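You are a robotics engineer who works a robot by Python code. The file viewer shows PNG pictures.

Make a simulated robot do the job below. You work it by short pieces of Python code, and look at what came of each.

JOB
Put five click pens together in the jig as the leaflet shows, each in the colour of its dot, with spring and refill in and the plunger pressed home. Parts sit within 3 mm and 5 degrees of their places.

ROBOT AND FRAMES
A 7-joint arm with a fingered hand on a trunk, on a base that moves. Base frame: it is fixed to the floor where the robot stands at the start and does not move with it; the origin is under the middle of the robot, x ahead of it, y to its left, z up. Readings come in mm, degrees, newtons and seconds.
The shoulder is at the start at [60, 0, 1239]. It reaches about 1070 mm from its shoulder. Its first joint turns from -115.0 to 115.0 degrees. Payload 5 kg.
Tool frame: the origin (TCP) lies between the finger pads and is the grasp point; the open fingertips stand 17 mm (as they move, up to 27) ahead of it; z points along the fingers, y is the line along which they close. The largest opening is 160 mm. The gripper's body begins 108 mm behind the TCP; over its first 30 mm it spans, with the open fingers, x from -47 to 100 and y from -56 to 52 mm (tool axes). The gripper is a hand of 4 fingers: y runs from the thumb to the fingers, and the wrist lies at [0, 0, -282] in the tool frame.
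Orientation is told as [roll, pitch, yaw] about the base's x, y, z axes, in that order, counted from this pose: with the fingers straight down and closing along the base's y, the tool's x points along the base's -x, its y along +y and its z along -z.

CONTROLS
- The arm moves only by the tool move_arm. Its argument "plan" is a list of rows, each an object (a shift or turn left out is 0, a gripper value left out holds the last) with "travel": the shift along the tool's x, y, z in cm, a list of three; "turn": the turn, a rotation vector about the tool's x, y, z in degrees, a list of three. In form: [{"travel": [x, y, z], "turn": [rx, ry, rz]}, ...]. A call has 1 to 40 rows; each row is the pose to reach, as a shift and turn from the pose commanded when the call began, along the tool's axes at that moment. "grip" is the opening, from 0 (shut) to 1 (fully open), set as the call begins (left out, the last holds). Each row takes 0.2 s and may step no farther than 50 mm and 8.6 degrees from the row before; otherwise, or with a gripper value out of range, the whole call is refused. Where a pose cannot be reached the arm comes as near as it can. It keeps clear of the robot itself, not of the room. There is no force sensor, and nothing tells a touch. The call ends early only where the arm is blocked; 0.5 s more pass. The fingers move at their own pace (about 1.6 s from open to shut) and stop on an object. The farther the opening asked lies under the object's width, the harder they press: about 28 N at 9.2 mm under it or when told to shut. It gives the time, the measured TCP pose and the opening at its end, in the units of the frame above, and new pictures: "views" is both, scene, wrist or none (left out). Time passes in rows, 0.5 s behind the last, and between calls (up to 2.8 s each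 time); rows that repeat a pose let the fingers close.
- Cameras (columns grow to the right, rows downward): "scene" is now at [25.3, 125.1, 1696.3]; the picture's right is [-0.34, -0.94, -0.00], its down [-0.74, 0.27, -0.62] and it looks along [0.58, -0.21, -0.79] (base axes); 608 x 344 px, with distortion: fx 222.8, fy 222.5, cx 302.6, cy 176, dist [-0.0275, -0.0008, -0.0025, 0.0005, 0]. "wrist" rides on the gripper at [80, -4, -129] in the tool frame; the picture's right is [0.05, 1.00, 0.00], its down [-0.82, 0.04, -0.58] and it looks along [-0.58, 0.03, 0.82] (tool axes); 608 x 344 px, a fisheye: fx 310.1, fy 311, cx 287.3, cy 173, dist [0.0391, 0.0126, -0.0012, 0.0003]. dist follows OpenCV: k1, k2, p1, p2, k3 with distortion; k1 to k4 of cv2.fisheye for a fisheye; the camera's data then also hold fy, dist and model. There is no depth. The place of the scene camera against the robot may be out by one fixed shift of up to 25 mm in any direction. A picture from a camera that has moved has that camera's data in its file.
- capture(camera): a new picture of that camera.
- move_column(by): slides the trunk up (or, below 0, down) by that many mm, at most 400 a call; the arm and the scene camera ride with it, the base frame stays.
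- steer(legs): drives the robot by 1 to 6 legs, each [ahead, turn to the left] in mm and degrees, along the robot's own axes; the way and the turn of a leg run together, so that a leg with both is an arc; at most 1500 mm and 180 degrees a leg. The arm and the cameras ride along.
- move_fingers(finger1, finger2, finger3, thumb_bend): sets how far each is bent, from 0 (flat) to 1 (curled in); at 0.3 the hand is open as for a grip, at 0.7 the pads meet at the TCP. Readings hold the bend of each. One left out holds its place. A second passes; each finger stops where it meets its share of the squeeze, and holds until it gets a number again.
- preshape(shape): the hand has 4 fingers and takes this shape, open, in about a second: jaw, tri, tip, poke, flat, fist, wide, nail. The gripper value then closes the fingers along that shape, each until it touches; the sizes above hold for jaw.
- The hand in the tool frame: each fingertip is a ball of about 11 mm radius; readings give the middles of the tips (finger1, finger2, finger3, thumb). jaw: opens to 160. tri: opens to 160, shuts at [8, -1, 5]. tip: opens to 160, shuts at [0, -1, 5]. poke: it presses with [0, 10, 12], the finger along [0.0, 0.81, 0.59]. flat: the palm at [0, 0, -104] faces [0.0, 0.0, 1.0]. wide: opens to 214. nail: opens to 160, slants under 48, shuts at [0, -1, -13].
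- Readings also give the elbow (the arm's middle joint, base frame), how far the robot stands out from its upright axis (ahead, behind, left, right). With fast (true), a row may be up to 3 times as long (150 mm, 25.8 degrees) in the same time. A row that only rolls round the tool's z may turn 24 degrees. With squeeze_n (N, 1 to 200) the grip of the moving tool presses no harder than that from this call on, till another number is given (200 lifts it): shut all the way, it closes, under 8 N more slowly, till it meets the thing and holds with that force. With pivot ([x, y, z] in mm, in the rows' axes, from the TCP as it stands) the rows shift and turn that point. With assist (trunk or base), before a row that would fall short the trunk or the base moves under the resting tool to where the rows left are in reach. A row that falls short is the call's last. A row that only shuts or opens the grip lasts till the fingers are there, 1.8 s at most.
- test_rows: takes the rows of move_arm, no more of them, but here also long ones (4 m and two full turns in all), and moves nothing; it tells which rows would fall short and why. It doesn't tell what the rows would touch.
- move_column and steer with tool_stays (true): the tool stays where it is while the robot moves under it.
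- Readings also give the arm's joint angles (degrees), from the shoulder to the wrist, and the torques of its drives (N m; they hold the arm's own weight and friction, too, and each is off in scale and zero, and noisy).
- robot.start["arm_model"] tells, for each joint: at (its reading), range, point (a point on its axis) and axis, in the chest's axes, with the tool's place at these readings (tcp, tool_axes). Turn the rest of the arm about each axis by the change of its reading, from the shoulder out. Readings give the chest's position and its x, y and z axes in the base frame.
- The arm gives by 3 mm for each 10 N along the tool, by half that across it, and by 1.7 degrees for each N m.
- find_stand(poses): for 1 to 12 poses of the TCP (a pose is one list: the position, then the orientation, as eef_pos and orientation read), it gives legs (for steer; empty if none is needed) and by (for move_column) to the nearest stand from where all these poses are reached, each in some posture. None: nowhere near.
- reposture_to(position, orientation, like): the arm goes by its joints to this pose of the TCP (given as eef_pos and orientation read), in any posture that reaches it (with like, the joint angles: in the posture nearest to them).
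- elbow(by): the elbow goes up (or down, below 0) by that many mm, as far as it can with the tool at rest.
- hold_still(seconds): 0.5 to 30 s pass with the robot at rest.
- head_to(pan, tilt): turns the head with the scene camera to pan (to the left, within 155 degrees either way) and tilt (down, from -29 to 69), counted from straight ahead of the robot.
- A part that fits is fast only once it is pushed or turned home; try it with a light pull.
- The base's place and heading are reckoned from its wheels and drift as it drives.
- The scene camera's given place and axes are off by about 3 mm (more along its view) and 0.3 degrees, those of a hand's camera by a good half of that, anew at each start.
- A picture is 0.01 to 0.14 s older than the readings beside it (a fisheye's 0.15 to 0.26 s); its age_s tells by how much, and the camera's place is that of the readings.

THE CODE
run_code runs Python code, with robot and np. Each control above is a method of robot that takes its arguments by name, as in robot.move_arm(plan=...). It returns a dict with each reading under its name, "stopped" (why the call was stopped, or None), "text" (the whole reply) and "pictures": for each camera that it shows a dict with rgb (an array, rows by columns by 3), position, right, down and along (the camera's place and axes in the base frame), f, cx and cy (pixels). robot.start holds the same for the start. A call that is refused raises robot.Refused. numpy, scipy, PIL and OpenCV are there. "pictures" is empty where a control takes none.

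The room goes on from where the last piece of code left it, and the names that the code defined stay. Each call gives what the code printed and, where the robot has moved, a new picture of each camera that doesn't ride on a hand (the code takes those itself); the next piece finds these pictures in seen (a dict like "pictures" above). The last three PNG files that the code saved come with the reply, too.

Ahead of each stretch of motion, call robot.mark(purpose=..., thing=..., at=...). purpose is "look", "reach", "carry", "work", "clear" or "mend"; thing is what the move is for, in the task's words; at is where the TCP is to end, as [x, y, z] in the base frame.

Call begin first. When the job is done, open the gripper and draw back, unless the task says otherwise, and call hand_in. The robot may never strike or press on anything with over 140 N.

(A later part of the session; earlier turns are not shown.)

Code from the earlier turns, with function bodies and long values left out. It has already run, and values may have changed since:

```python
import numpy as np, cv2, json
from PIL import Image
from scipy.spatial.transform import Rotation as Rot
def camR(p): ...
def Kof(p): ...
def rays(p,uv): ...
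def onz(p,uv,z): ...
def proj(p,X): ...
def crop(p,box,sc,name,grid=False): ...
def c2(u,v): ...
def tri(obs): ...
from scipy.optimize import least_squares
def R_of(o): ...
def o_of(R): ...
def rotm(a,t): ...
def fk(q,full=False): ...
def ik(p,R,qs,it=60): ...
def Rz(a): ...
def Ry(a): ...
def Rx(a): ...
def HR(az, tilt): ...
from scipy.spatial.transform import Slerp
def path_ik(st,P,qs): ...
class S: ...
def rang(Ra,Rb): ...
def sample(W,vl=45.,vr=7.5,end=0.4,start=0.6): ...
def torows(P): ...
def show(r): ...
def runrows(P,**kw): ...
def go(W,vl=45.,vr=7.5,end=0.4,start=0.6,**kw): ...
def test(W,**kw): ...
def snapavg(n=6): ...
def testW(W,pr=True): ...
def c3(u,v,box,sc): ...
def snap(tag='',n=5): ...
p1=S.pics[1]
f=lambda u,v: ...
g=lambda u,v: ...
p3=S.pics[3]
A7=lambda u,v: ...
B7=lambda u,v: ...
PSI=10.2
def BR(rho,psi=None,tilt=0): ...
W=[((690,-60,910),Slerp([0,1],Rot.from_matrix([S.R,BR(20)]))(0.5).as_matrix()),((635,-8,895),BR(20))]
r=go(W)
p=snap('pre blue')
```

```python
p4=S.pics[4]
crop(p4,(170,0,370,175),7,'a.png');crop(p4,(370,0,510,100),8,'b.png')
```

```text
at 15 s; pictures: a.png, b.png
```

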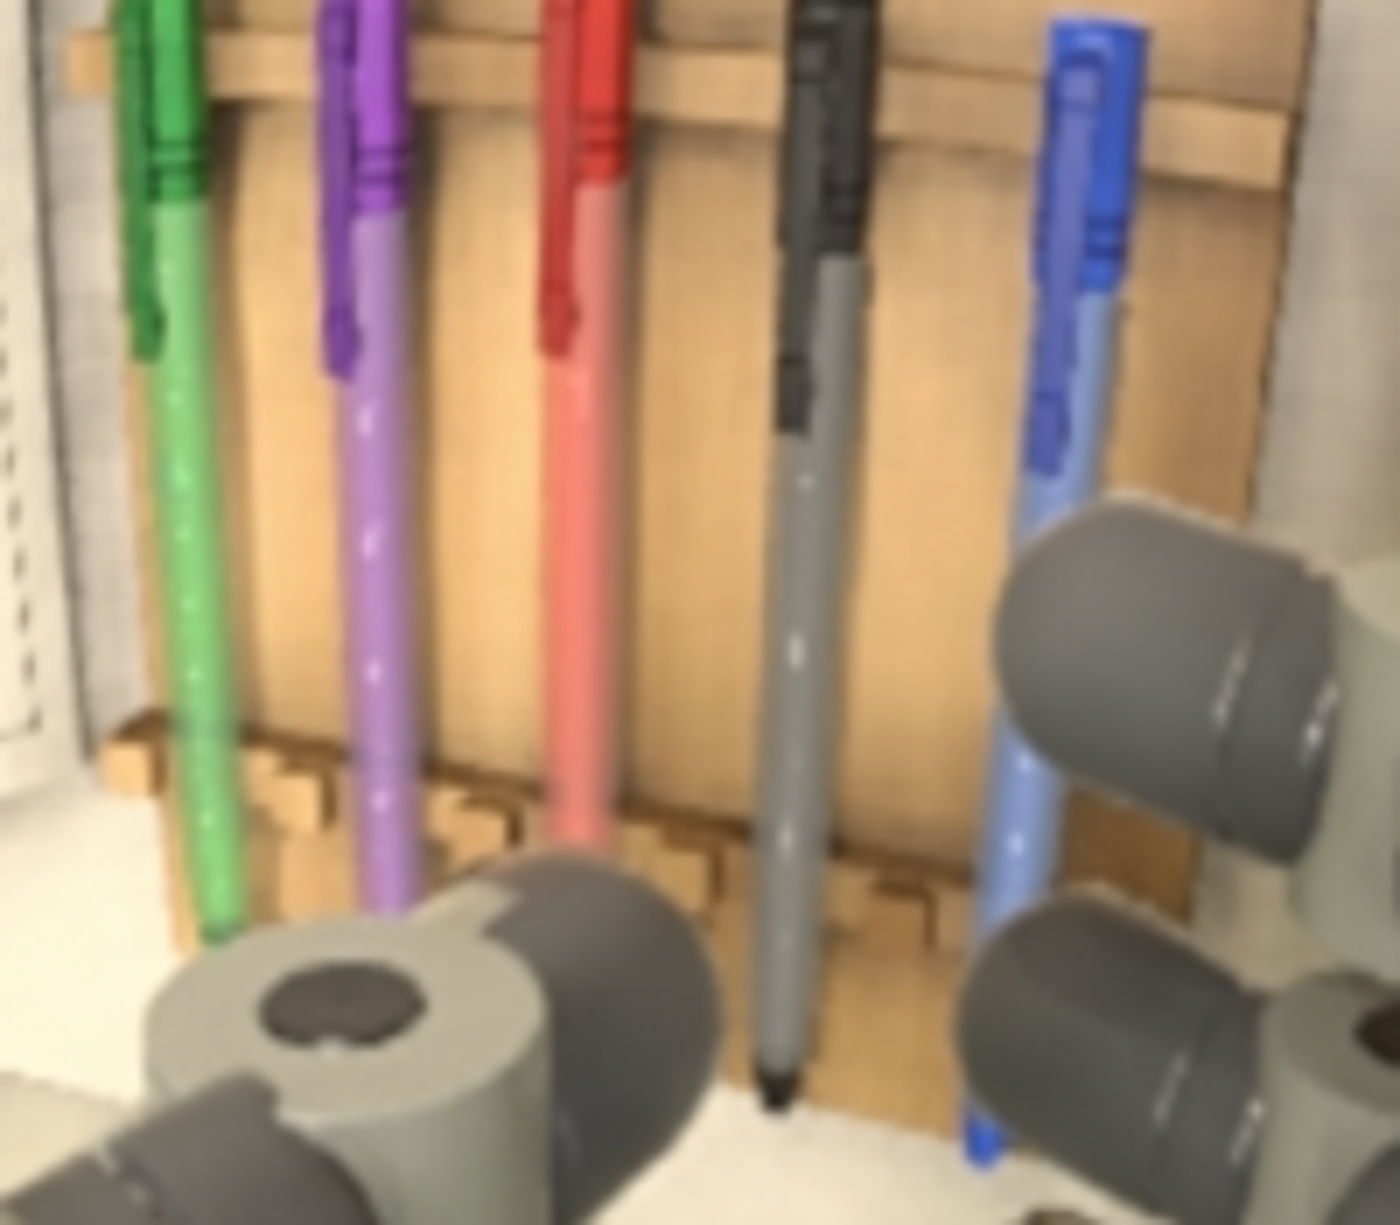

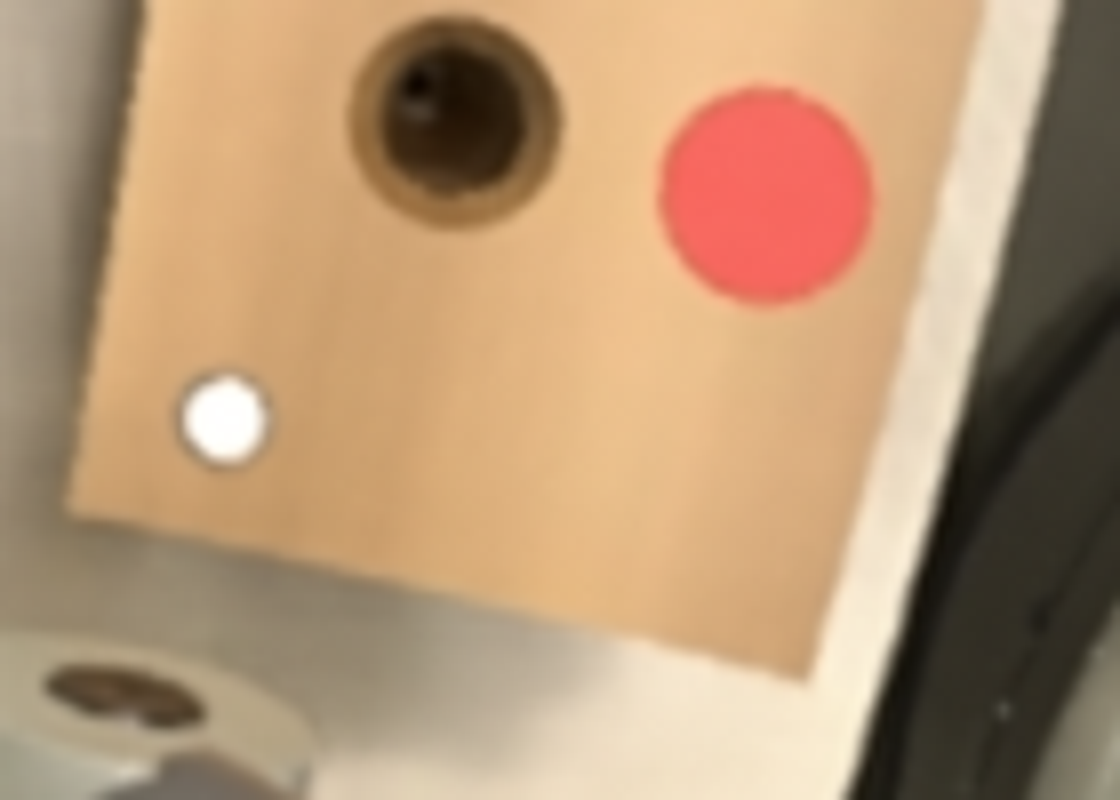

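```python
OBS={}
def add(i,conv,d,s=0.5):
    for n,uv in d.items(): OBS[(i,n)]=(*conv(*uv),s)
C5=lambda u,v:c3(u,v,(150,165),5)
A6=lambda u,v:c3(u,v,(25,145),6)
D7=lambda u,v:c3(u,v,(170,0),7)
E8=lambda u,v:c3(u,v,(370,0),8)
add(0,g,{'rscrewL':(893,695),'rf0b':(947,290),'rf1b':(1090,290),'rf2b':(1226,289),'rf3b':(1357,288),'pl0t':(996,343),'pl1t':(1162,343),'pl2t':(1320,341),'pl0b':(953,475),'pl1b':(1098,472),'pl2b':(1240,468),'gend':(291,295),'pend':(272,388),'rend':(275,493),'kend':(235,598),'trayBR':(332,268),'rackBL':(845,243),'rf0t':(1007,57),'rf1t':(1175,62),'rf2t':(1330,66),'gcol':(186,290),'gclip':(116,270)},0.6)
add(1,A7,{'gtip':(84,397),'ptip':(86,568),'rtip':(121,741),'ktip':(105,929),'btip':(122,1113),'gend':(892,205),'pend':(907,385),'rend':(960,572),'kend':(944,778),'bend':(967,983),'trayBL':(102,325),'trayBR':(950,120),'trayFR':(1054,1110),'leafBL':(252,208),'post0':(245,268),'post1':(246,451),'post2':(255,632),'gclip':(573,250),'pclip':(579,433),'rclip':(628,617),'kclip':(607,826),'bclip':(630,1027),'gcol':(708,246),'pcol':(715,424),'rcol':(766,612),'kcol':(747,812),'bcol':(770,1014)},0.6)
add(1,B7,{'rscrewL':(242,871),'rf0b':(280,163),'rf1b':(524,155),'rf2b':(752,152),'rf3b':(958,156),'rf4b':(1146,163),'pl0t':(436,332),'pl1t':(715,323),'pl2t':(967,320),'pl3t':(1190,323),'pl4t':(1388,329),'pl0b':(310,493),'pl1b':(548,475),'pl2b':(770,463),'pl3b':(975,457),'pl4b':(1158,457),'rackBL':(98,78)},0.6)
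add(1,C5,{'jscrewL':(113,301),'h0':(261,356),'h1':(536,322),'h2':(818,284),'h3':(1090,240),'d0':(283,485),'d1':(555,453),'d2':(834,415),'d3':(1104,369),'jigBL':(58,247)},0.4)
add(3,A6,{'gtip':(203,177),'ptip':(159,351),'rtip':(153,537),'ktip':(90,733),'btip':(64,937),'rend':(1074,542),'kend':(1028,766),'trayBL':(243,110),'leafBL':(412,22),'post0':(385,90),'post3':(280,642),'gclip':(712,128)},0.6)
add(3,f,{'pl4t':(1501,446),'pl3t':(1434,450),'pl2t':(1355,454),'pl4b':(1391,513),'pl3b':(1324,521),'rf3b':(1312,393),'rf4b':(1378,391),'rf0t':(1173,218),'rf1t':(1289,229),'rf2t':(1386,240)},0.7)
add(4,D7,{'ktip':(776,1110),'btip':(982,1167),'bend':(1100,22),'gclip':(145,361),'pclip':(339,380),'rclip':(555,357),'kclip':(792,435),'bclip':(1044,477),'post0':(127,768),'post1':(297,805),'post3':(680,882),'gcol':(175,202),'pcol':(374,211),'rcol':(587,183),'kcol':(825,254),'bcol':(1076,290),'leafBL':(85,768)},0.6)
add(4,E8,{'h0':(456,122),'d0':(766,196),'jscrewL':(225,420),'jigBL':(66,516)},0.3)
PRI={0:(2.5,0.35),1:(2.5,0.35)}
LEVEL=[['h0','h1','h2','h3','h4','d0','d1','d2','d3','d4','jigBL'],['gtip','ptip','rtip','ktip','btip'],['gend','pend','rend','kend','bend'],['gcol','pcol','rcol','kcol','bcol'],['gclip','pclip','rclip','kclip','bclip'],['trayBL','trayBR','trayFR'],['rf%db'%i for i in range(5)],['rf%dt'%i for i in range(5)],['pl%db'%i for i in range(5)],['pl%dt'%i for i in range(5)]]
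PT={};CAL=np.zeros(6);DP={}
MOUNT=np.array([80,-4,-129.])
def corr(p,cal,dp=None):
    R=camR(p);R=Rot.from_matrix(R).as_matrix();o=np.array(p['position'],float)
    o=o+R@cal[:3];R=R@Rot.from_rotvec(np.radians(cal[3:])).as_matrix()
    if dp is not None:
        dR=Rot.from_rotvec(np.radians(dp[3:])).as_matrix();o=p['eef']+dR@(o-p['eef'])+dp[:3];R=dR@R
    q=dict(p);q['position']=o;q['right'],q['down'],q['along']=R.T;return q
def CP(i): return corr(S.pics[i],CAL,DP.get(i))
def BA(extra=None,pr=True):
    global CAL
    names=sorted({n for _,n in OBS});ids=sorted({i for i,_ in OBS})
    for n in names:
        if n not in PT:
            ob=[(CP(i),OBS[(i,n)][:2]) for i in ids if (i,n) in OBS]
            PT[n]=tri(ob)[0] if len(ob)>1 else onz(ob[0][0],[ob[0][1]],840)[0]
    x0=np.r_[CAL,np.concatenate([DP.get(i,np.zeros(6)) for i in ids]),np.concatenate([PT[n] for n in names])]
    ix={n:k for k,n in enumerate(names)}
    per={i:([ix[n] for (j,n) in OBS if j==i],np.array([v for (j,n),v in OBS.items() if j==i])) for i in ids}
    def res(x,det=False):
        cal=x[:6];dp=x[6:6+6*len(ids)].reshape(-1,6);X=x[6+6*len(ids):].reshape(-1,3)
        r=[cal/np.array([1.5,1.5,2.2,.2,.2,.2])];D={}
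        for k,i in enumerate(ids):
            a,b=PRI.get(i,(0.6,0.1));r.append(dp[k]/np.array([a,a,a,b,b,b]))
            e=proj(corr(S.pics[i],cal,dp[k]),X[per[i][0]])-per[i][1][:,:2];D[i]=e
            r.append((e/per[i][1][:,2:3]).ravel())
        for L in LEVEL:
            z=X[[ix[n] for n in L if n in ix],2]
            if len(z)>1:r.append((z-z.mean())/0.2)
        r.append((X[:,2]-840)/300)
        if extra: r.append(np.ravel(extra({n:X[k] for n,k in ix.items()},cal)))
        return D if det else np.concatenate(r)
    s=least_squares(res,x0,loss='soft_l1',f_scale=2.0,max_nfev=30);x=s.x
    cov=np.sqrt(np.diag(np.linalg.inv(s.jac.T@s.jac)))
    CAL=x[:6]
    for k,i in enumerate(ids):DP[i]=x[6+6*k:12+6*k]
    for n,k in ix.items():PT[n]=x[6+6*len(ids)+3*k:][:3]
    S.sd={n:cov[6+6*len(ids)+3*k:][:3] for n,k in ix.items()}
    if pr:
        print('cal',CAL.round(2),cov[:6].round(2))
        for i,e in res(x,True).items():
            print(i,'dp',np.round(DP[i],2).tolist(),'rms',np.sqrt((e**2).mean()).round(2),[(names[k],ee.round(1).tolist()) for k,ee in zip(per[i][0],e) if np.abs(ee).max()>1.3])
np.set_printoptions(precision=2,suppress=True,linewidth=160)
BA()
for n in sorted(PT):print(n,PT[n].round(1),S.sd[n].round(1))
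```

```text
cal [-2.2   0.45 -3.43 -0.11 -0.07 -0.1 ] [1.39 0.96 2.22 0.16 0.16 0.19]
0 dp [-0.43, -2.04, -0.5, 0.28, -0.04, -0.47] rms 0.24 []
1 dp [0.4, -0.78, 1.69, 0.11, -0.19, -0.13] rms 0.23 []
3 dp [-0.59, 0.05, 0.27, 0.0, 0.05, 0.02] rms 0.22 []
4 dp [0.55, 0.13, -0.39, -0.03, -0.02, 0.05] rms 0.2 []
bclip [648.4 -23.1 806.2] [1.5 2.1 5.5]
bcol [651.3 -41.8 801. ] [1.6 1.8 5.5]
bend [656.5 -68.9 799.5] [1.6 1.5 5.2]
btip [632.6  64.5 801.4] [1.6 3.8 5.6]
d0 [571.4 -88.6 837.1] [2.1 1.4 5.3]
d1 [ 579.9 -134.   837. ] [2.  1.6 5.3]
d2 [ 588.  -179.6  837. ] [1.9 2.3 5.3]
d3 [ 596.4 -225.1  837. ] [1.8 3.1 5.3]
gclip [758.5  -3.8 806.2] [3.  2.3 5.4]
gcol [760.1 -22.7 801. ] [3.  2.  5.5]
gend [766.4 -49.2 799.5] [2.9 1.7 5.2]
gtip [741.9  83.5 801.4] [2.7 4.2 5.6]
h0 [593.2 -84.9 837.1] [1.8 1.4 5.3]
h1 [ 601.7 -130.2  837. ] [1.7 1.6 5.3]
h2 [ 609.8 -175.8  837. ] [1.7 2.2 5.3]
h3 [ 618.2 -221.1  837. ] [1.7 3.  5.3]
jigBL [609.2 -48.  837. ] [1.6 1.8 5.3]
jscrewL [600.9 -59.2 838.4] [1.7 1.7 5.4]
kclip [675.7 -18.4 806.2] [1.7 2.1 5.4]
kcol [678.4 -37.1 801. ] [1.8 1.8 5.5]
kend [684.5 -64.5 799.5] [1.8 1.5 5.2]
ktip [659.9  68.9 801.4] [1.6 3.9 5.6]
leafBL [778.3  67.9 786.7] [3.9 4.6 6.8]
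pclip [731.   -8.6 806.2] [2.5 2.3 5.4]
pcol [732.8 -27.6 801. ] [2.5 2.  5.5]
pend [739.3 -54.3 799.5] [2.5 1.6 5.2]
pl0b [ 750.  -218.7  803.2] [2.6 2.4 4.7]
pl0t [ 751.  -219.   859.3] [2.5 2.3 3.6]
pl1b [ 756.6 -253.6  803.2] [2.7 2.9 4.7]
pl1t [ 757.2 -254.1  859.3] [2.6 2.8 3.6]
pl2b [ 763.1 -289.   803.2] [2.8 3.4 4.7]
pl2t [ 763.5 -289.3  859.3] [2.7 3.3 3.6]
pl3b [ 769.3 -324.2  803.2] [2.9 4.1 4.7]
pl3t [ 769.5 -324.3  859.3] [2.8 3.9 3.6]
pl4b [ 775.4 -359.5  803.2] [3.1 4.7 4.7]
pl4t [ 775.8 -359.7  859.3] [2.9 4.5 3.6]
post0 [760.4  55.7 801.6] [3.3 4.  6.1]
post1 [730.7  48.6 805.5] [2.8 3.9 6.2]
post2 [696.   17.6 842.7] [ 58.2 201.4 300. ]
post3 [679.3  42.9 799.5] [1.8 3.6 6. ]
ptip [714.5  78.8 801.4] [2.2 4.1 5.6]
rackBL [ 803.5 -185.6  816. ] [4.8 2.1 7. ]
rclip [704.5 -18.9 806.2] [2.1 2.1 5.4]
rcol [706.5 -37.5 801. ] [2.1 1.8 5.5]
rend [712.6 -64.7 799.5] [2.1 1.5 5.2]
rf0b [ 792.  -210.9  818.5] [3.1 2.3 4.4]
rf0t [ 792.6 -210.8  900.5] [3.  2.2 3. ]
rf1b [ 798.4 -246.1  818.5] [3.2 2.8 4.4]
rf1t [ 798.9 -246.   900.5] [3.1 2.7 3. ]
rf2b [ 805.  -281.4  818.5] [3.4 3.3 4.4]
rf2t [ 805.1 -281.   900.5] [3.2 3.2 3. ]
rf3b [ 811.4 -316.7  818.5] [3.5 3.9 4.4]
rf4b [ 817.9 -351.6  818.5] [3.7 4.6 4.4]
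rscrewL [ 698.4 -212.8  790.3] [2.2 2.4 5.8]
rtip [688.2  68.4 801.4] [1.9 3.9 5.6]
trayBL [759.6  95.1 786.1] [3.8 6.8 8.2]
trayBR [785.1 -52.1 786.1] [4.5 2.6 8.2]
trayFR [639.6 -79.1 786.1] [1.7 2.1 8.2]
at 15 s; pictures: none, as the robot has not moved
```

```python
from PIL import ImageDraw
# nominal camera axes in the tool frame
Ms=[p['R'].T@camR(p) for p in S.pics[:3]]
MR=Rot.from_matrix(Ms).mean().as_matrix();print(MR.round(4))
print([ (p['R'].T@(p['position']-p['eef'])).round(2) for p in S.pics])
MP=np.mean([p['R'].T@(p['position']-p['eef']) for p in S.pics[:3]],0);print(MP)
def toolcam(cal=None):
    q=dict(S.pics[0]);q['position']=MP.copy();q['right'],q['down'],q['along']=MR.T
    return corr(q,CAL if cal is None else cal)
def sil(cam,c,r,n=60):
    c=np.array(c,float);d=c-cam['position'];L=np.linalg.norm(d);d/=L
    a=np.cross(d,[0.3,0.2,1]);a/=np.linalg.norm(a);b=np.cross(d,a);t=np.linspace(0,2*np.pi,n)
    return proj(cam,c-d*r*r/L+r*np.sqrt(1-r*r/L/L)*(np.outer(np.cos(t),a)+np.outer(np.sin(t),b)))
def draw(p,box,sc,name,lines=(),pts=(),gain=None):
    a=p['rgb'] if isinstance(p,dict) else p
    if gain: a=(255*(a/255.)**gain).astype(np.uint8)
    im=Image.fromarray(a).crop(box);im=im.resize((int(im.width*sc),int(im.height*sc)),Image.BICUBIC);d=ImageDraw.Draw(im)
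    T=lambda u:[((x-box[0]+.5)*sc-.5,(y-box[1]+.5)*sc-.5) for x,y in np.reshape(u,(-1,2))]
    for L,c in lines:d.line(T(L),fill=c,width=1)
    for u,c in pts:
        for x,y in T(u): d.line([(x-4,y),(x+4,y)],fill=c);d.line([(x,y-4),(x,y+4)],fill=c)
    im.save(name);return im
tc0=toolcam(np.zeros(6));tc=toolcam()
tips=[[30,19.2,6.6],[0,19.2,6.6],[-30,19.2,6.6],[0,-21.3,4.2]]
draw(p4,(170,55,480,245),5,'a.png',[(sil(tc0,t,11),'yellow') for t in tips]+[(sil(tc,t,11),'cyan') for t in tips])
tips=[[30,90,6.6],[0,90,6.6],[-30,90,6.6],[0,-92.3,4.2]]
draw(p1,(60,70,540,250),3.2,'b.png',[(sil(tc0,t,11),'yellow') for t in tips]+[(sil(tc,t,11),'cyan') for t in tips])
```

```text
[[ 0.05 -0.82 -0.58]
 [ 1.    0.04  0.03]
 [ 0.   -0.58  0.82]]
[array([  80.72,   -5.04, -129.21]), array([  81.6 ,   -4.87, -129.39]), array([  81.84,   -3.28, -129.59]), array([  81.8 ,   -3.27, -129.46]), array([  80.31,   -4.36, -130.62])]
[  81.39   -4.4  -129.4 ]
at 15 s; pictures: a.png, b.png
```

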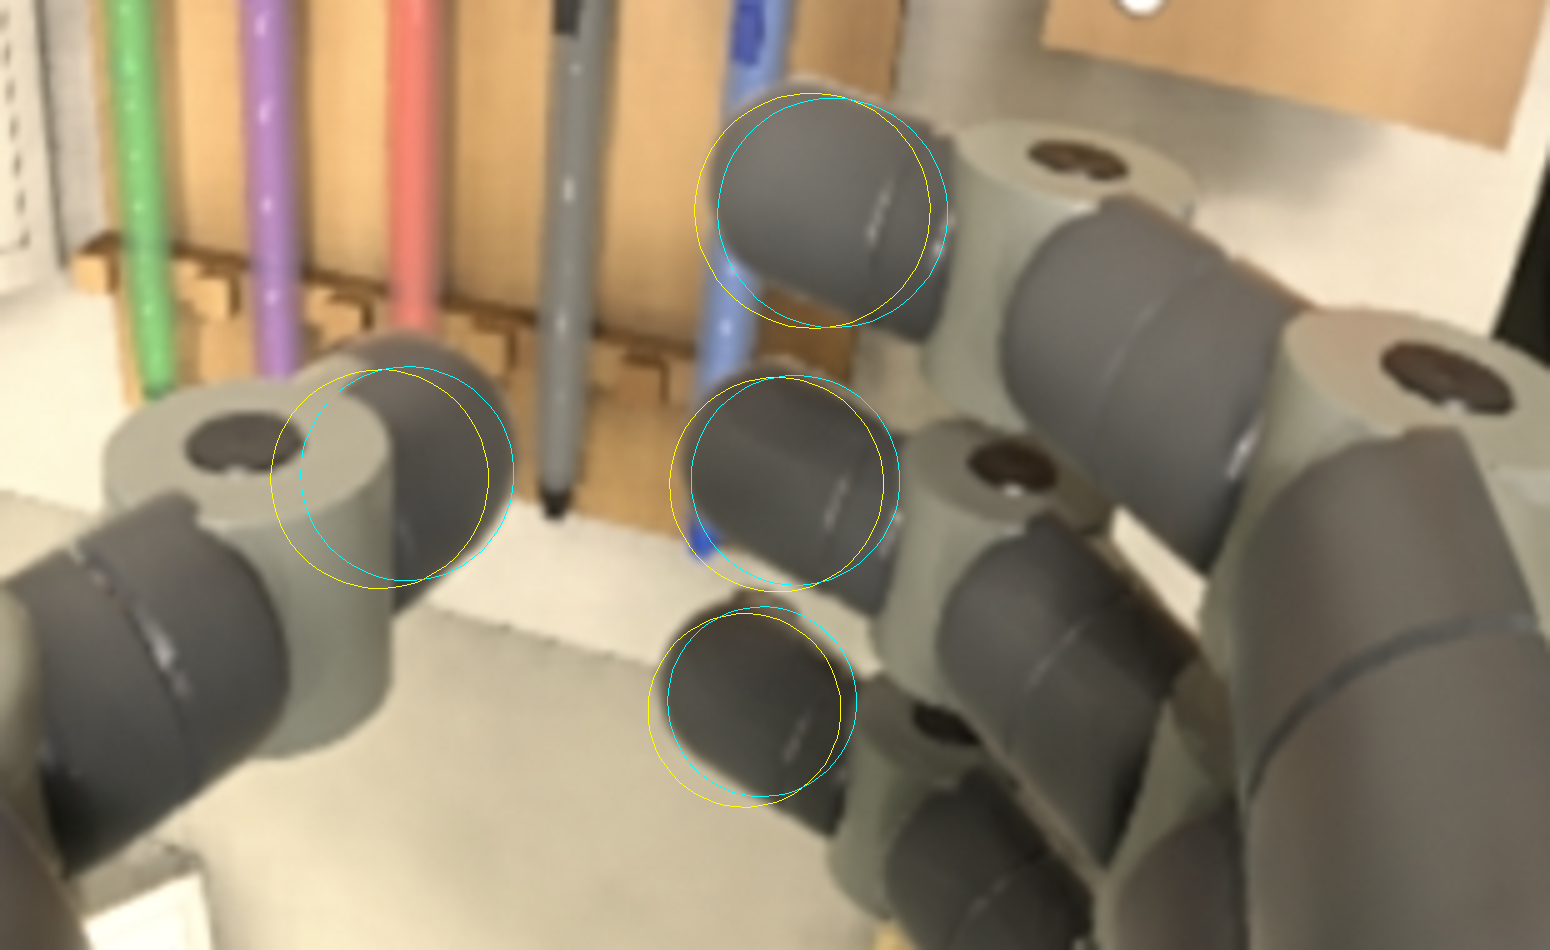

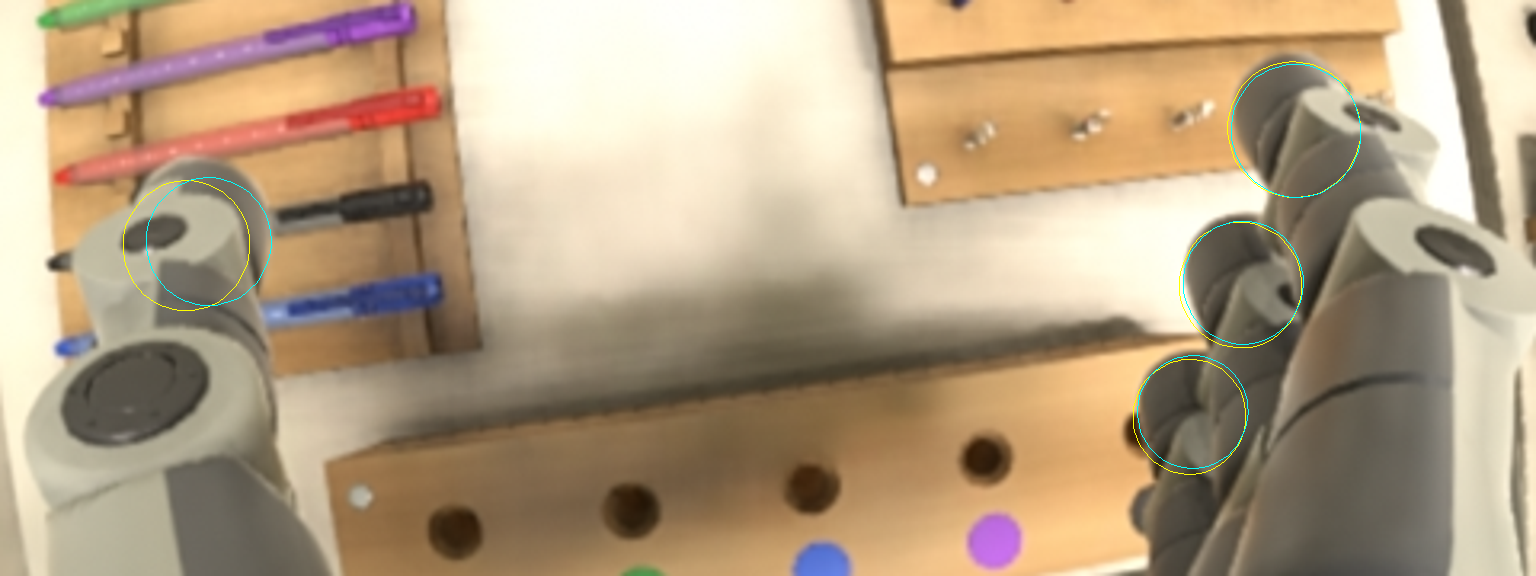

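```python
MP=np.array([80.3,-4.1,-129.2]);tc=toolcam()
def onplane(cam,uv,n,d):
    r=rays(cam,uv);o=np.array(cam['position']);n=np.array(n,float)
    return o+r*((d-o@n)/(r@n))[:,None]
for nm,uv,x in [('th dip',(568,373),13),('th pip',(358,480),15),('f1 dip',(1002,226),41),('f1 pip',(1194,339),42),('f2 dip',(967,384),11),('f3 dip',(934,519),-19),
                ('th dip edgeL',(497,385),13),('th dip edgeR',(645,385),13),('th dip top',(575,337),13),('f1 dip L',(940,218),41),('f1 dip R',(1063,245),41),('f1 dip top',(995,206),41),('f1 pip L',(1110,325),42),('f1 pip R',(1274,372),42),('th pip L',(266,510),15),('th pip R',(462,490),15),
                ('th nail',(628,322),3),('f2 nail',(845,328),3),('f2 inner',(798,385),0),('f2 low',(835,432),0),('f2 top',(850,331),0),('th inner',(709,378),0),('th top',(660,319),0)]:
    print(nm,onplane(tc,[f(*uv)],[1,0,0],x)[0].round(1), onplane(tc,[f(*uv)],[1,0,0],x-2)[0].round(1))
```

```text
th dip [ 13.  -33.7 -14.6] [ 11.  -34.5 -11.2]
th pip [ 15.  -57.6 -49.2] [ 13.  -59.1 -46.7]
f1 dip [41.  37.8 -7. ] [39.  40.  -0.9]
f1 pip [ 42.   53.5 -46.6] [ 40.   56.5 -42.3]
f2 dip [11.  37.  -8.3] [ 9.  38.3 -4.8]
f3 dip [-19.   36.  -10.6] [-21.   36.9  -8.2]
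th dip edgeL [ 13.  -45.  -19.4] [ 11.  -46.1 -16.1]
th dip edgeR [ 13.  -20.1 -17.6] [ 11.  -20.5 -14.3]
th dip top [ 13.  -34.9  -1.4] [ 11.  -35.7   2.4]
f1 dip L [41.  27.2 -6. ] [39.  28.9  0.1]
f1 dip R [ 41.   46.6 -13.3] [39.  49.2 -7.5]
f1 dip top [41.  39.7  4.1] [39.  41.9 10.8]
f1 pip L [ 42.   41.6 -45. ] [ 40.   44.  -40.6]
f1 pip R [ 42.   62.3 -53.8] [ 40.   65.7 -49.8]
th pip L [ 15.  -68.8 -56.9] [ 13.  -70.7 -54.7]
th pip R [ 15.  -41.6 -50. ] [ 13.  -42.7 -47.6]
th nail [  3.  -28.8  25.5] [  1.  -29.3  29.5]
f2 nail [ 3.  19.  27.5] [ 1.  19.6 31.6]
f2 inner [0.  7.7 6.7] [-2.   8.  10.1]
f2 low [ 0.  13.7 -9.6] [-2.  14.2 -6.6]
f2 top [ 0.  21.  32.2] [-2.  21.6 36.3]
th inner [  0.  -10.2   7.8] [ -2.  -10.3  11.3]
th top [  0.  -22.5  33.6] [ -2.  -22.9  37.6]
at 15 s; pictures: none, as the robot has not moved
```

```python
robot.mark(purpose='reach',thing='blue barrel',at=[635,-8,895])
r=robot.move_fingers(finger3=1.0);S.last=r;show(r);print(r['fingertips'],r['bend'])
```

```text
t 15.9 stop None pos [632.8, -5.8, 894.0] ori [-19.9, 0.0, 100.1] w 35.1 q [7.7, 41.5, 5.8, 115.1, 11.5, 5.0, 152.0] chest 1238.7
   err [-2.2  2.2 -1. ] [-0.02  0.1  -0.1 ]
[[30.2, 18.9, 8.0], [0.6, 19.6, 6.8], [-29.9, -20.6, -16.7], [-0.2, -21.7, 3.9]] [0.66, 0.66, 0.85, 0.66]
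at 16 s; pictures: scene
```

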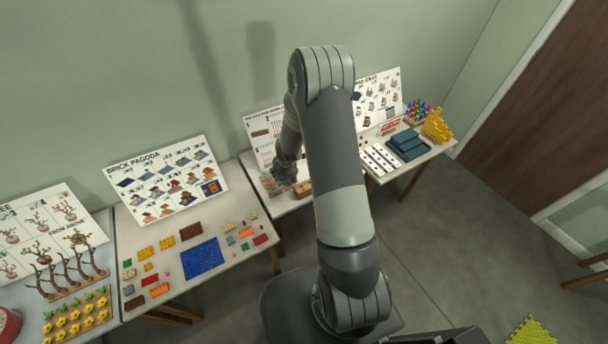

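```python
p=snap('curl');crop(p,(0,0,608,344),2.6,'w.png');print(p['position'],p['eef'])
```

```text
pic 5 curl
[ 607.1  -91.9 1018.3] [632.8  -5.8 894. ]
at 16 s; pictures: w.png
```

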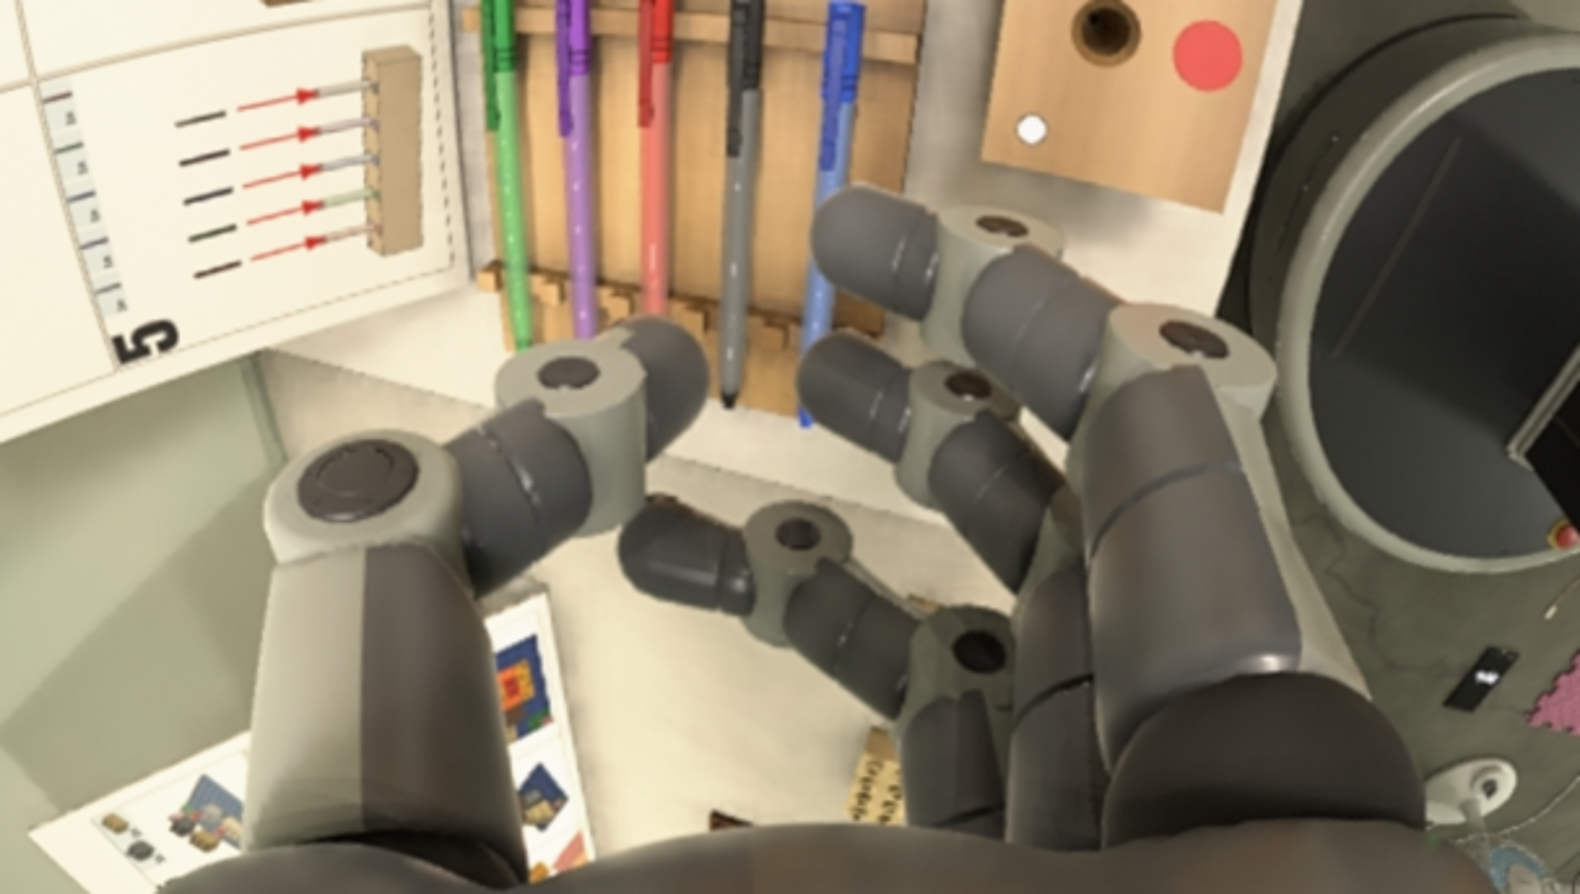

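```python
p5=S.pics[5]
def track(ia,ib,names=None,win=7,search=8,useproj=False):
    A=cv2.cvtColor(S.pics[ia]['rgb'],cv2.COLOR_RGB2GRAY);Bm=cv2.cvtColor(S.pics[ib]['rgb'],cv2.COLOR_RGB2GRAY)
    ks=[n for (i,n) in OBS if i==ia and (names is None or n in names)]
    u=np.float32([OBS[(ia,n)][:2] for n in ks]).reshape(-1,1,2)
    v,st,er=cv2.calcOpticalFlowPyrLK(A,Bm,u,None,winSize=(2*win+1,2*win+1),maxLevel=1)
    return {n:(vv[0],(vv-uu)[0]) for n,vv,uu in zip(ks,v,u)}
tr=track(4,5,win=5)
for n,(v,d) in tr.items():
    print(n,d,end='; ')
    if n not in('btip','ktip','bend'): OBS[(5,n)]=(float(v[0]),float(v[1]),OBS[(4,n)][2])
print()
print(np.degrees(Rot.from_matrix(camR(p5)@camR(p4).T).as_rotvec()))
PRI[4]=(2.5,0.35)
del OBS[(1,'post2')];del OBS[(1,'post1')];del OBS[(4,'post1')];del OBS[(5,'post1')]
BA()
print(np.linalg.norm(PT['gcol']-PT['bcol'])/4,np.linalg.norm(PT['h3']-PT['h0'])/3,np.linalg.norm(PT['rf4b']-PT['rf0b'])/4,PT['bcol'],S.sd['bcol'])
tc=toolcam()
for nm,uv,x in [('f3 dip',(797,534),-19),('f3 pip',(979,651),-18)]: print(nm,onplane(tc,[f(*uv)],[1,0,0],x))
tips=[([30,19.2,6.3],11),([0,19.2,6.3],11),([-30,-20.6,-16.7],11),([0,-21.3,4.0],13)]
draw(p5,(170,55,480,265),5,'a.png',[(sil(tc,t,r),'cyan') for t,r in tips])
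tips=[([30,90.5,6.3],11),([0,90.5,6.3],11),([-30,90.5,6.3],11),([0,-92.5,4.2],13)]
draw(p1,(60,70,540,250),3.2,'b.png',[(sil(tc,t,r),'cyan') for t,r in tips])
```

```text
ktip [-0.63 -1.54]; btip [48.67 31.13]; bend [ -1.21 -15.2 ]; gclip [-1.38 -0.7 ]; pclip [-1.17 -1.2 ]; rclip [-1.25 -1.75]; kclip [-1.2  -1.52]; bclip [-1.24 -1.93]; post0 [-0.92 -1.32]; post1 [-0.75 -1.39]; post3 [-0.58 -0.77]; gcol [-1.25 -1.09]; pcol [-1.17 -1.51]; rcol [-1.24 -1.82]; kcol [-1.23 -1.63]; bcol [-1.17 -1.81]; leafBL [-0.63 -1.24]; h0 [-2.52 -2.56]; d0 [-1.22 -3.08]; jscrewL [-1.15 -2.61]; jigBL [-1.14 -2.33]; 
[-0.01  0.01  0.11]
cal [-1.87  0.58 -2.28 -0.06 -0.12 -0.07] [1.32 0.93 2.   0.15 0.16 0.19]
0 dp [-0.95, -2.2, -0.28, 0.24, -0.02, -0.6] rms 0.21 []
1 dp [0.95, -0.58, 1.61, 0.02, -0.27, -0.09] rms 0.23 []
3 dp [-0.36, 0.09, 0.1, 0.0, 0.05, 0.05] rms 0.21 []
4 dp [1.44, -0.84, -0.46, -0.12, -0.1, 0.25] rms 0.17 []
5 dp [0.28, 0.11, -0.15, -0.0, -0.01, -0.0] rms 0.18 []
27.451821049665984 45.78245316648232 36.13553358504921 [652.07 -42.55 801.58] [1.42 1.65 5.34]
f3 dip [[-19.     8.21 -16.35]]
f3 pip [[-18.    37.36 -45.75]]
at 16 s; pictures: a.png, b.png
```

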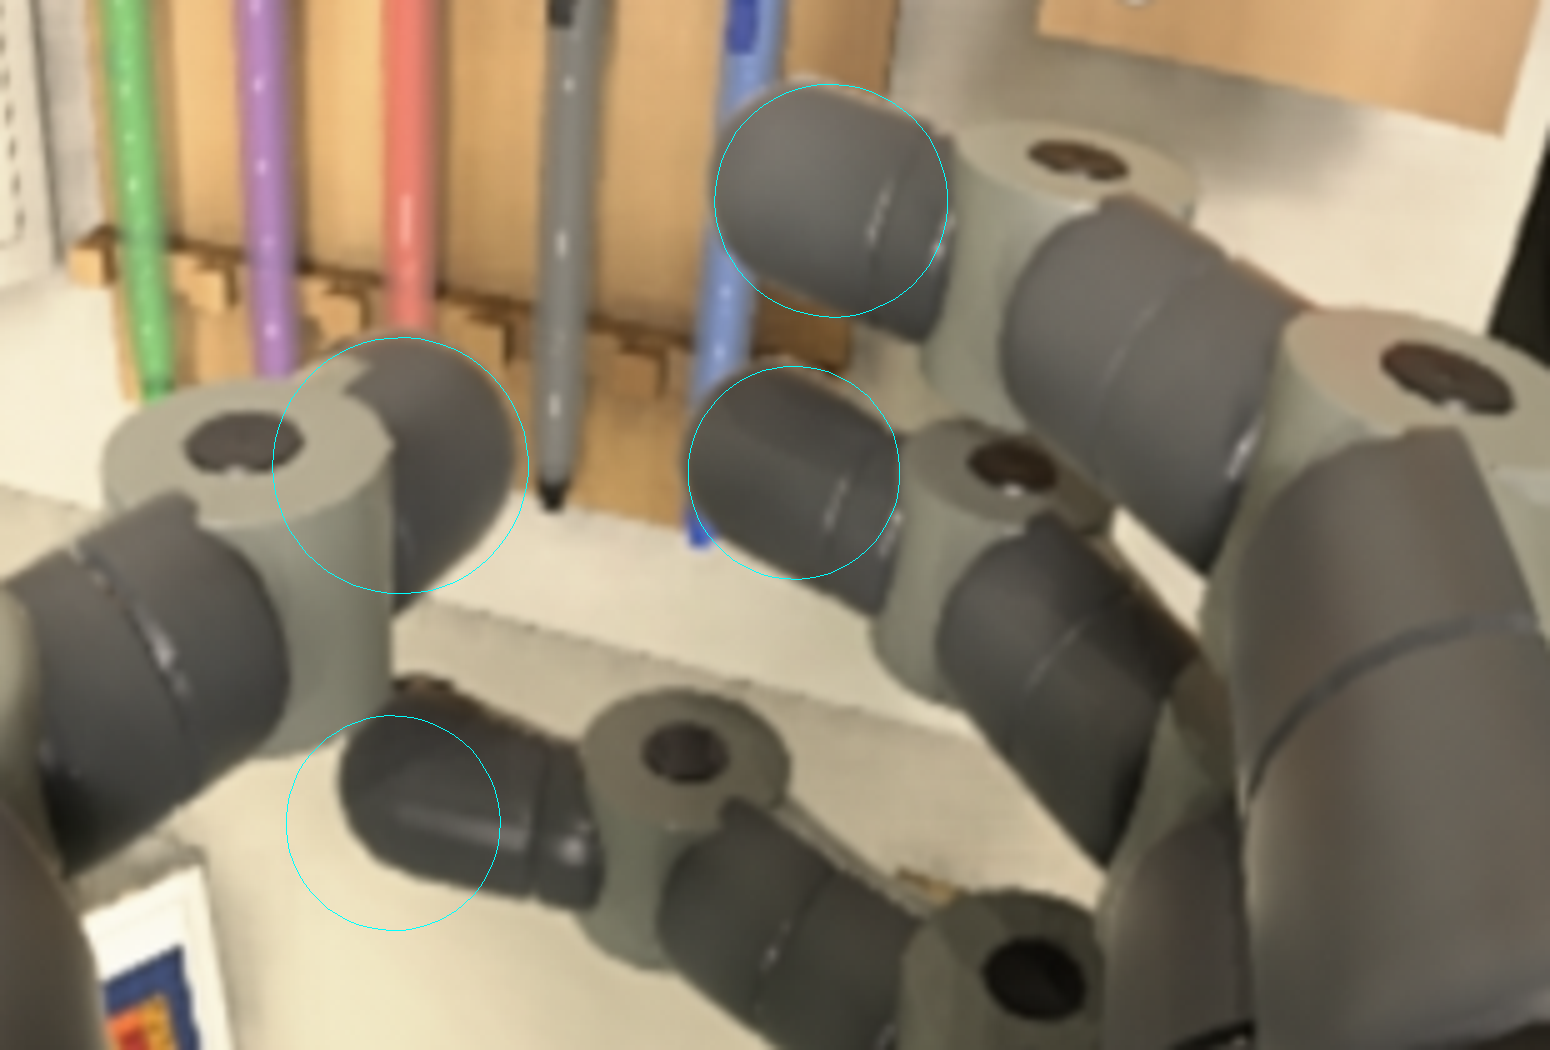

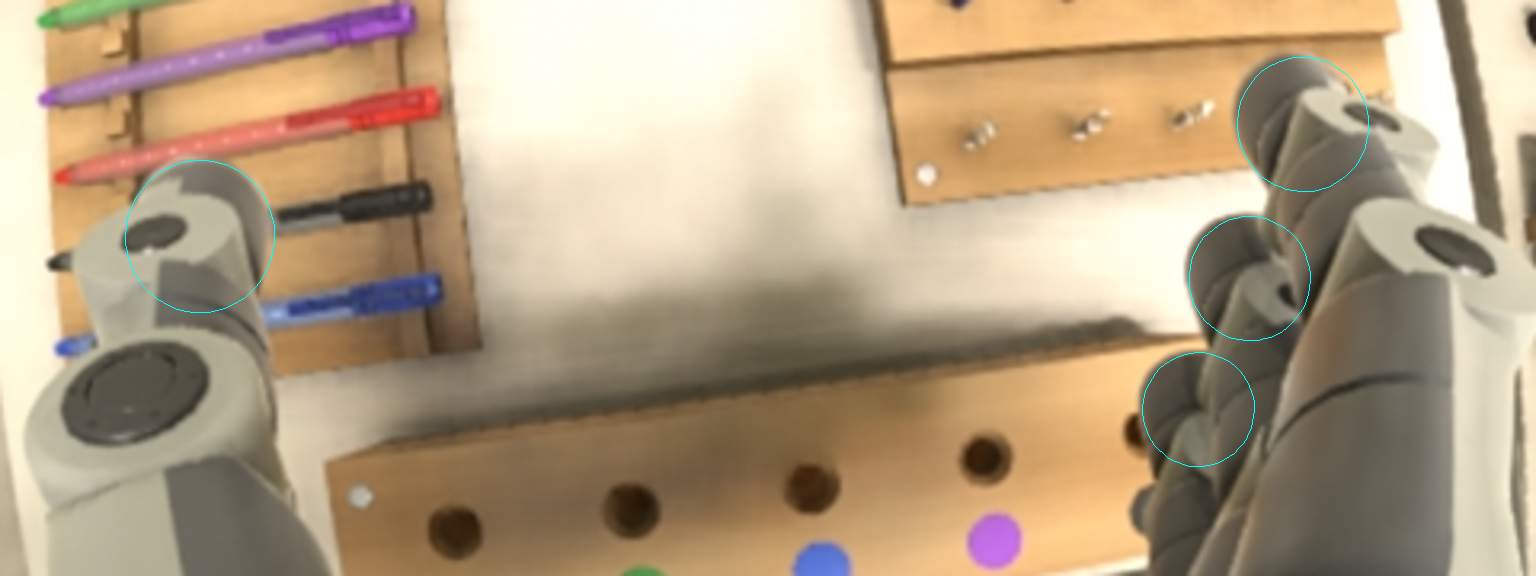

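```python
def unit(v): v=np.array(v,float);return v/np.linalg.norm(v)
for c in 'bkrpg':
    d=PT[c+'tip']-PT[c+'end'];print(c,PT[c+'end'],np.degrees(np.arctan2(-d[0],d[1])).round(2),np.linalg.norm(d).round(1))
d=PT['h3']-PT['h0'];print('jig psi',np.degrees(np.arctan2(d[0],-d[1])),PT['jigBL'],PT['trayFR'])
def bgrasp(end,dirv,z,v,rho,ythumb=-18.2,X=13.6,Z=10.8):
    ev=unit([dirv[0],dirv[1],0]);eu=np.array([ev[1],-ev[0],0]);psi=np.degrees(np.arctan2(eu[1],eu[0]))
    R=BR(rho,psi);c=np.array([end[0],end[1],z])+ev*v
    return c+eu*X+np.array([0,0,Z])-R@np.array([0,ythumb,4.]),R
pg,Rg=bgrasp(PT['bend'],PT['btip']-PT['bend'],803,75,21);print(pg)
off=np.array([-1.6,2.0,-1.2])   # measured minus commanded
ph=pg+[0,0,27]-off
robot.mark(purpose='reach',thing='blue barrel',at=pg.round().tolist())
r=go([(ph,Rg)],vl=25,end=0.2)
r=robot.move_fingers(finger1=0.675,finger2=0.675,thumb_bend=0.675,finger3=1.0);S.last=r;show(r);print(r['fingertips'],r['bend'])
```

```text
b [657.44 -69.41 799.55] 10.26 134.8
k [685.16 -64.97 799.55] 10.49 134.9
r [713.14 -65.1  799.55] 10.44 134.6
p [739.72 -54.82 799.55] 10.57 134.8
g [766.76 -49.74 799.55] 10.51 134.4
jig psi 10.314844392277692 [610.22 -48.95 837.99] [640.65 -80.37 789.84]
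[639.34   3.53 811.01]
t 17.4 stop None pos [638.1, 0.7, 839.3] ori [-20.5, 0.1, 100.2] w 35.1 q [8.0, 49.4, 7.0, 112.3, 14.2, -1.8, 152.1] chest 1238.7
   err [-2.8 -0.8  0.1] [-0.19  0.47 -0.06]
t 18.3 stop None pos [637.9, 0.6, 839.2] ori [-20.5, 0.1, 100.2] w 32.1 q [8.0, 49.4, 7.0, 112.3, 14.2, -1.8, 152.1] chest 1238.7
   err [-3.  -0.9 -0. ] [-0.19  0.47 -0.06]
[[29.7, 17.0, 7.3], [-0.1, 16.9, 7.3], [-29.9, -24.3, -52.1], [-0.3, -18.9, 3.8]] [0.67, 0.67, 1.0, 0.67]
at 18 s; pictures: scene
```

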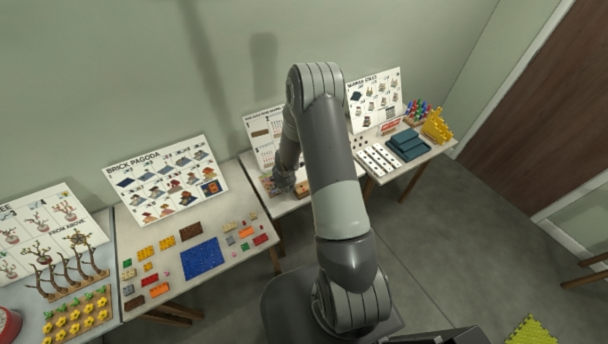

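```python
p=snap('hover blue');print(p['position'],p['eef'],p['R'].T@(p['position']-p['eef']))
i=len(S.pics)-1;cp=CP(i)
draw(p,(0,0,608,344),2.6,'w.png',pts=[(proj(cp,PT[n]),'cyan') for n in PT if n[0] in 'bkrpgj' and not n.startswith(('rf','pl','rs','ra')) or n in('h0','d0','trayFR')])
crop(p,(130,0,410,150),5.5,'a.png')
```

```text
pic 6 hover blue
[612.  -85.1 961.2] [637.9   0.6 839.2] [  79.97   -4.58 -128.39]
at 18 s; pictures: w.png, a.png
```

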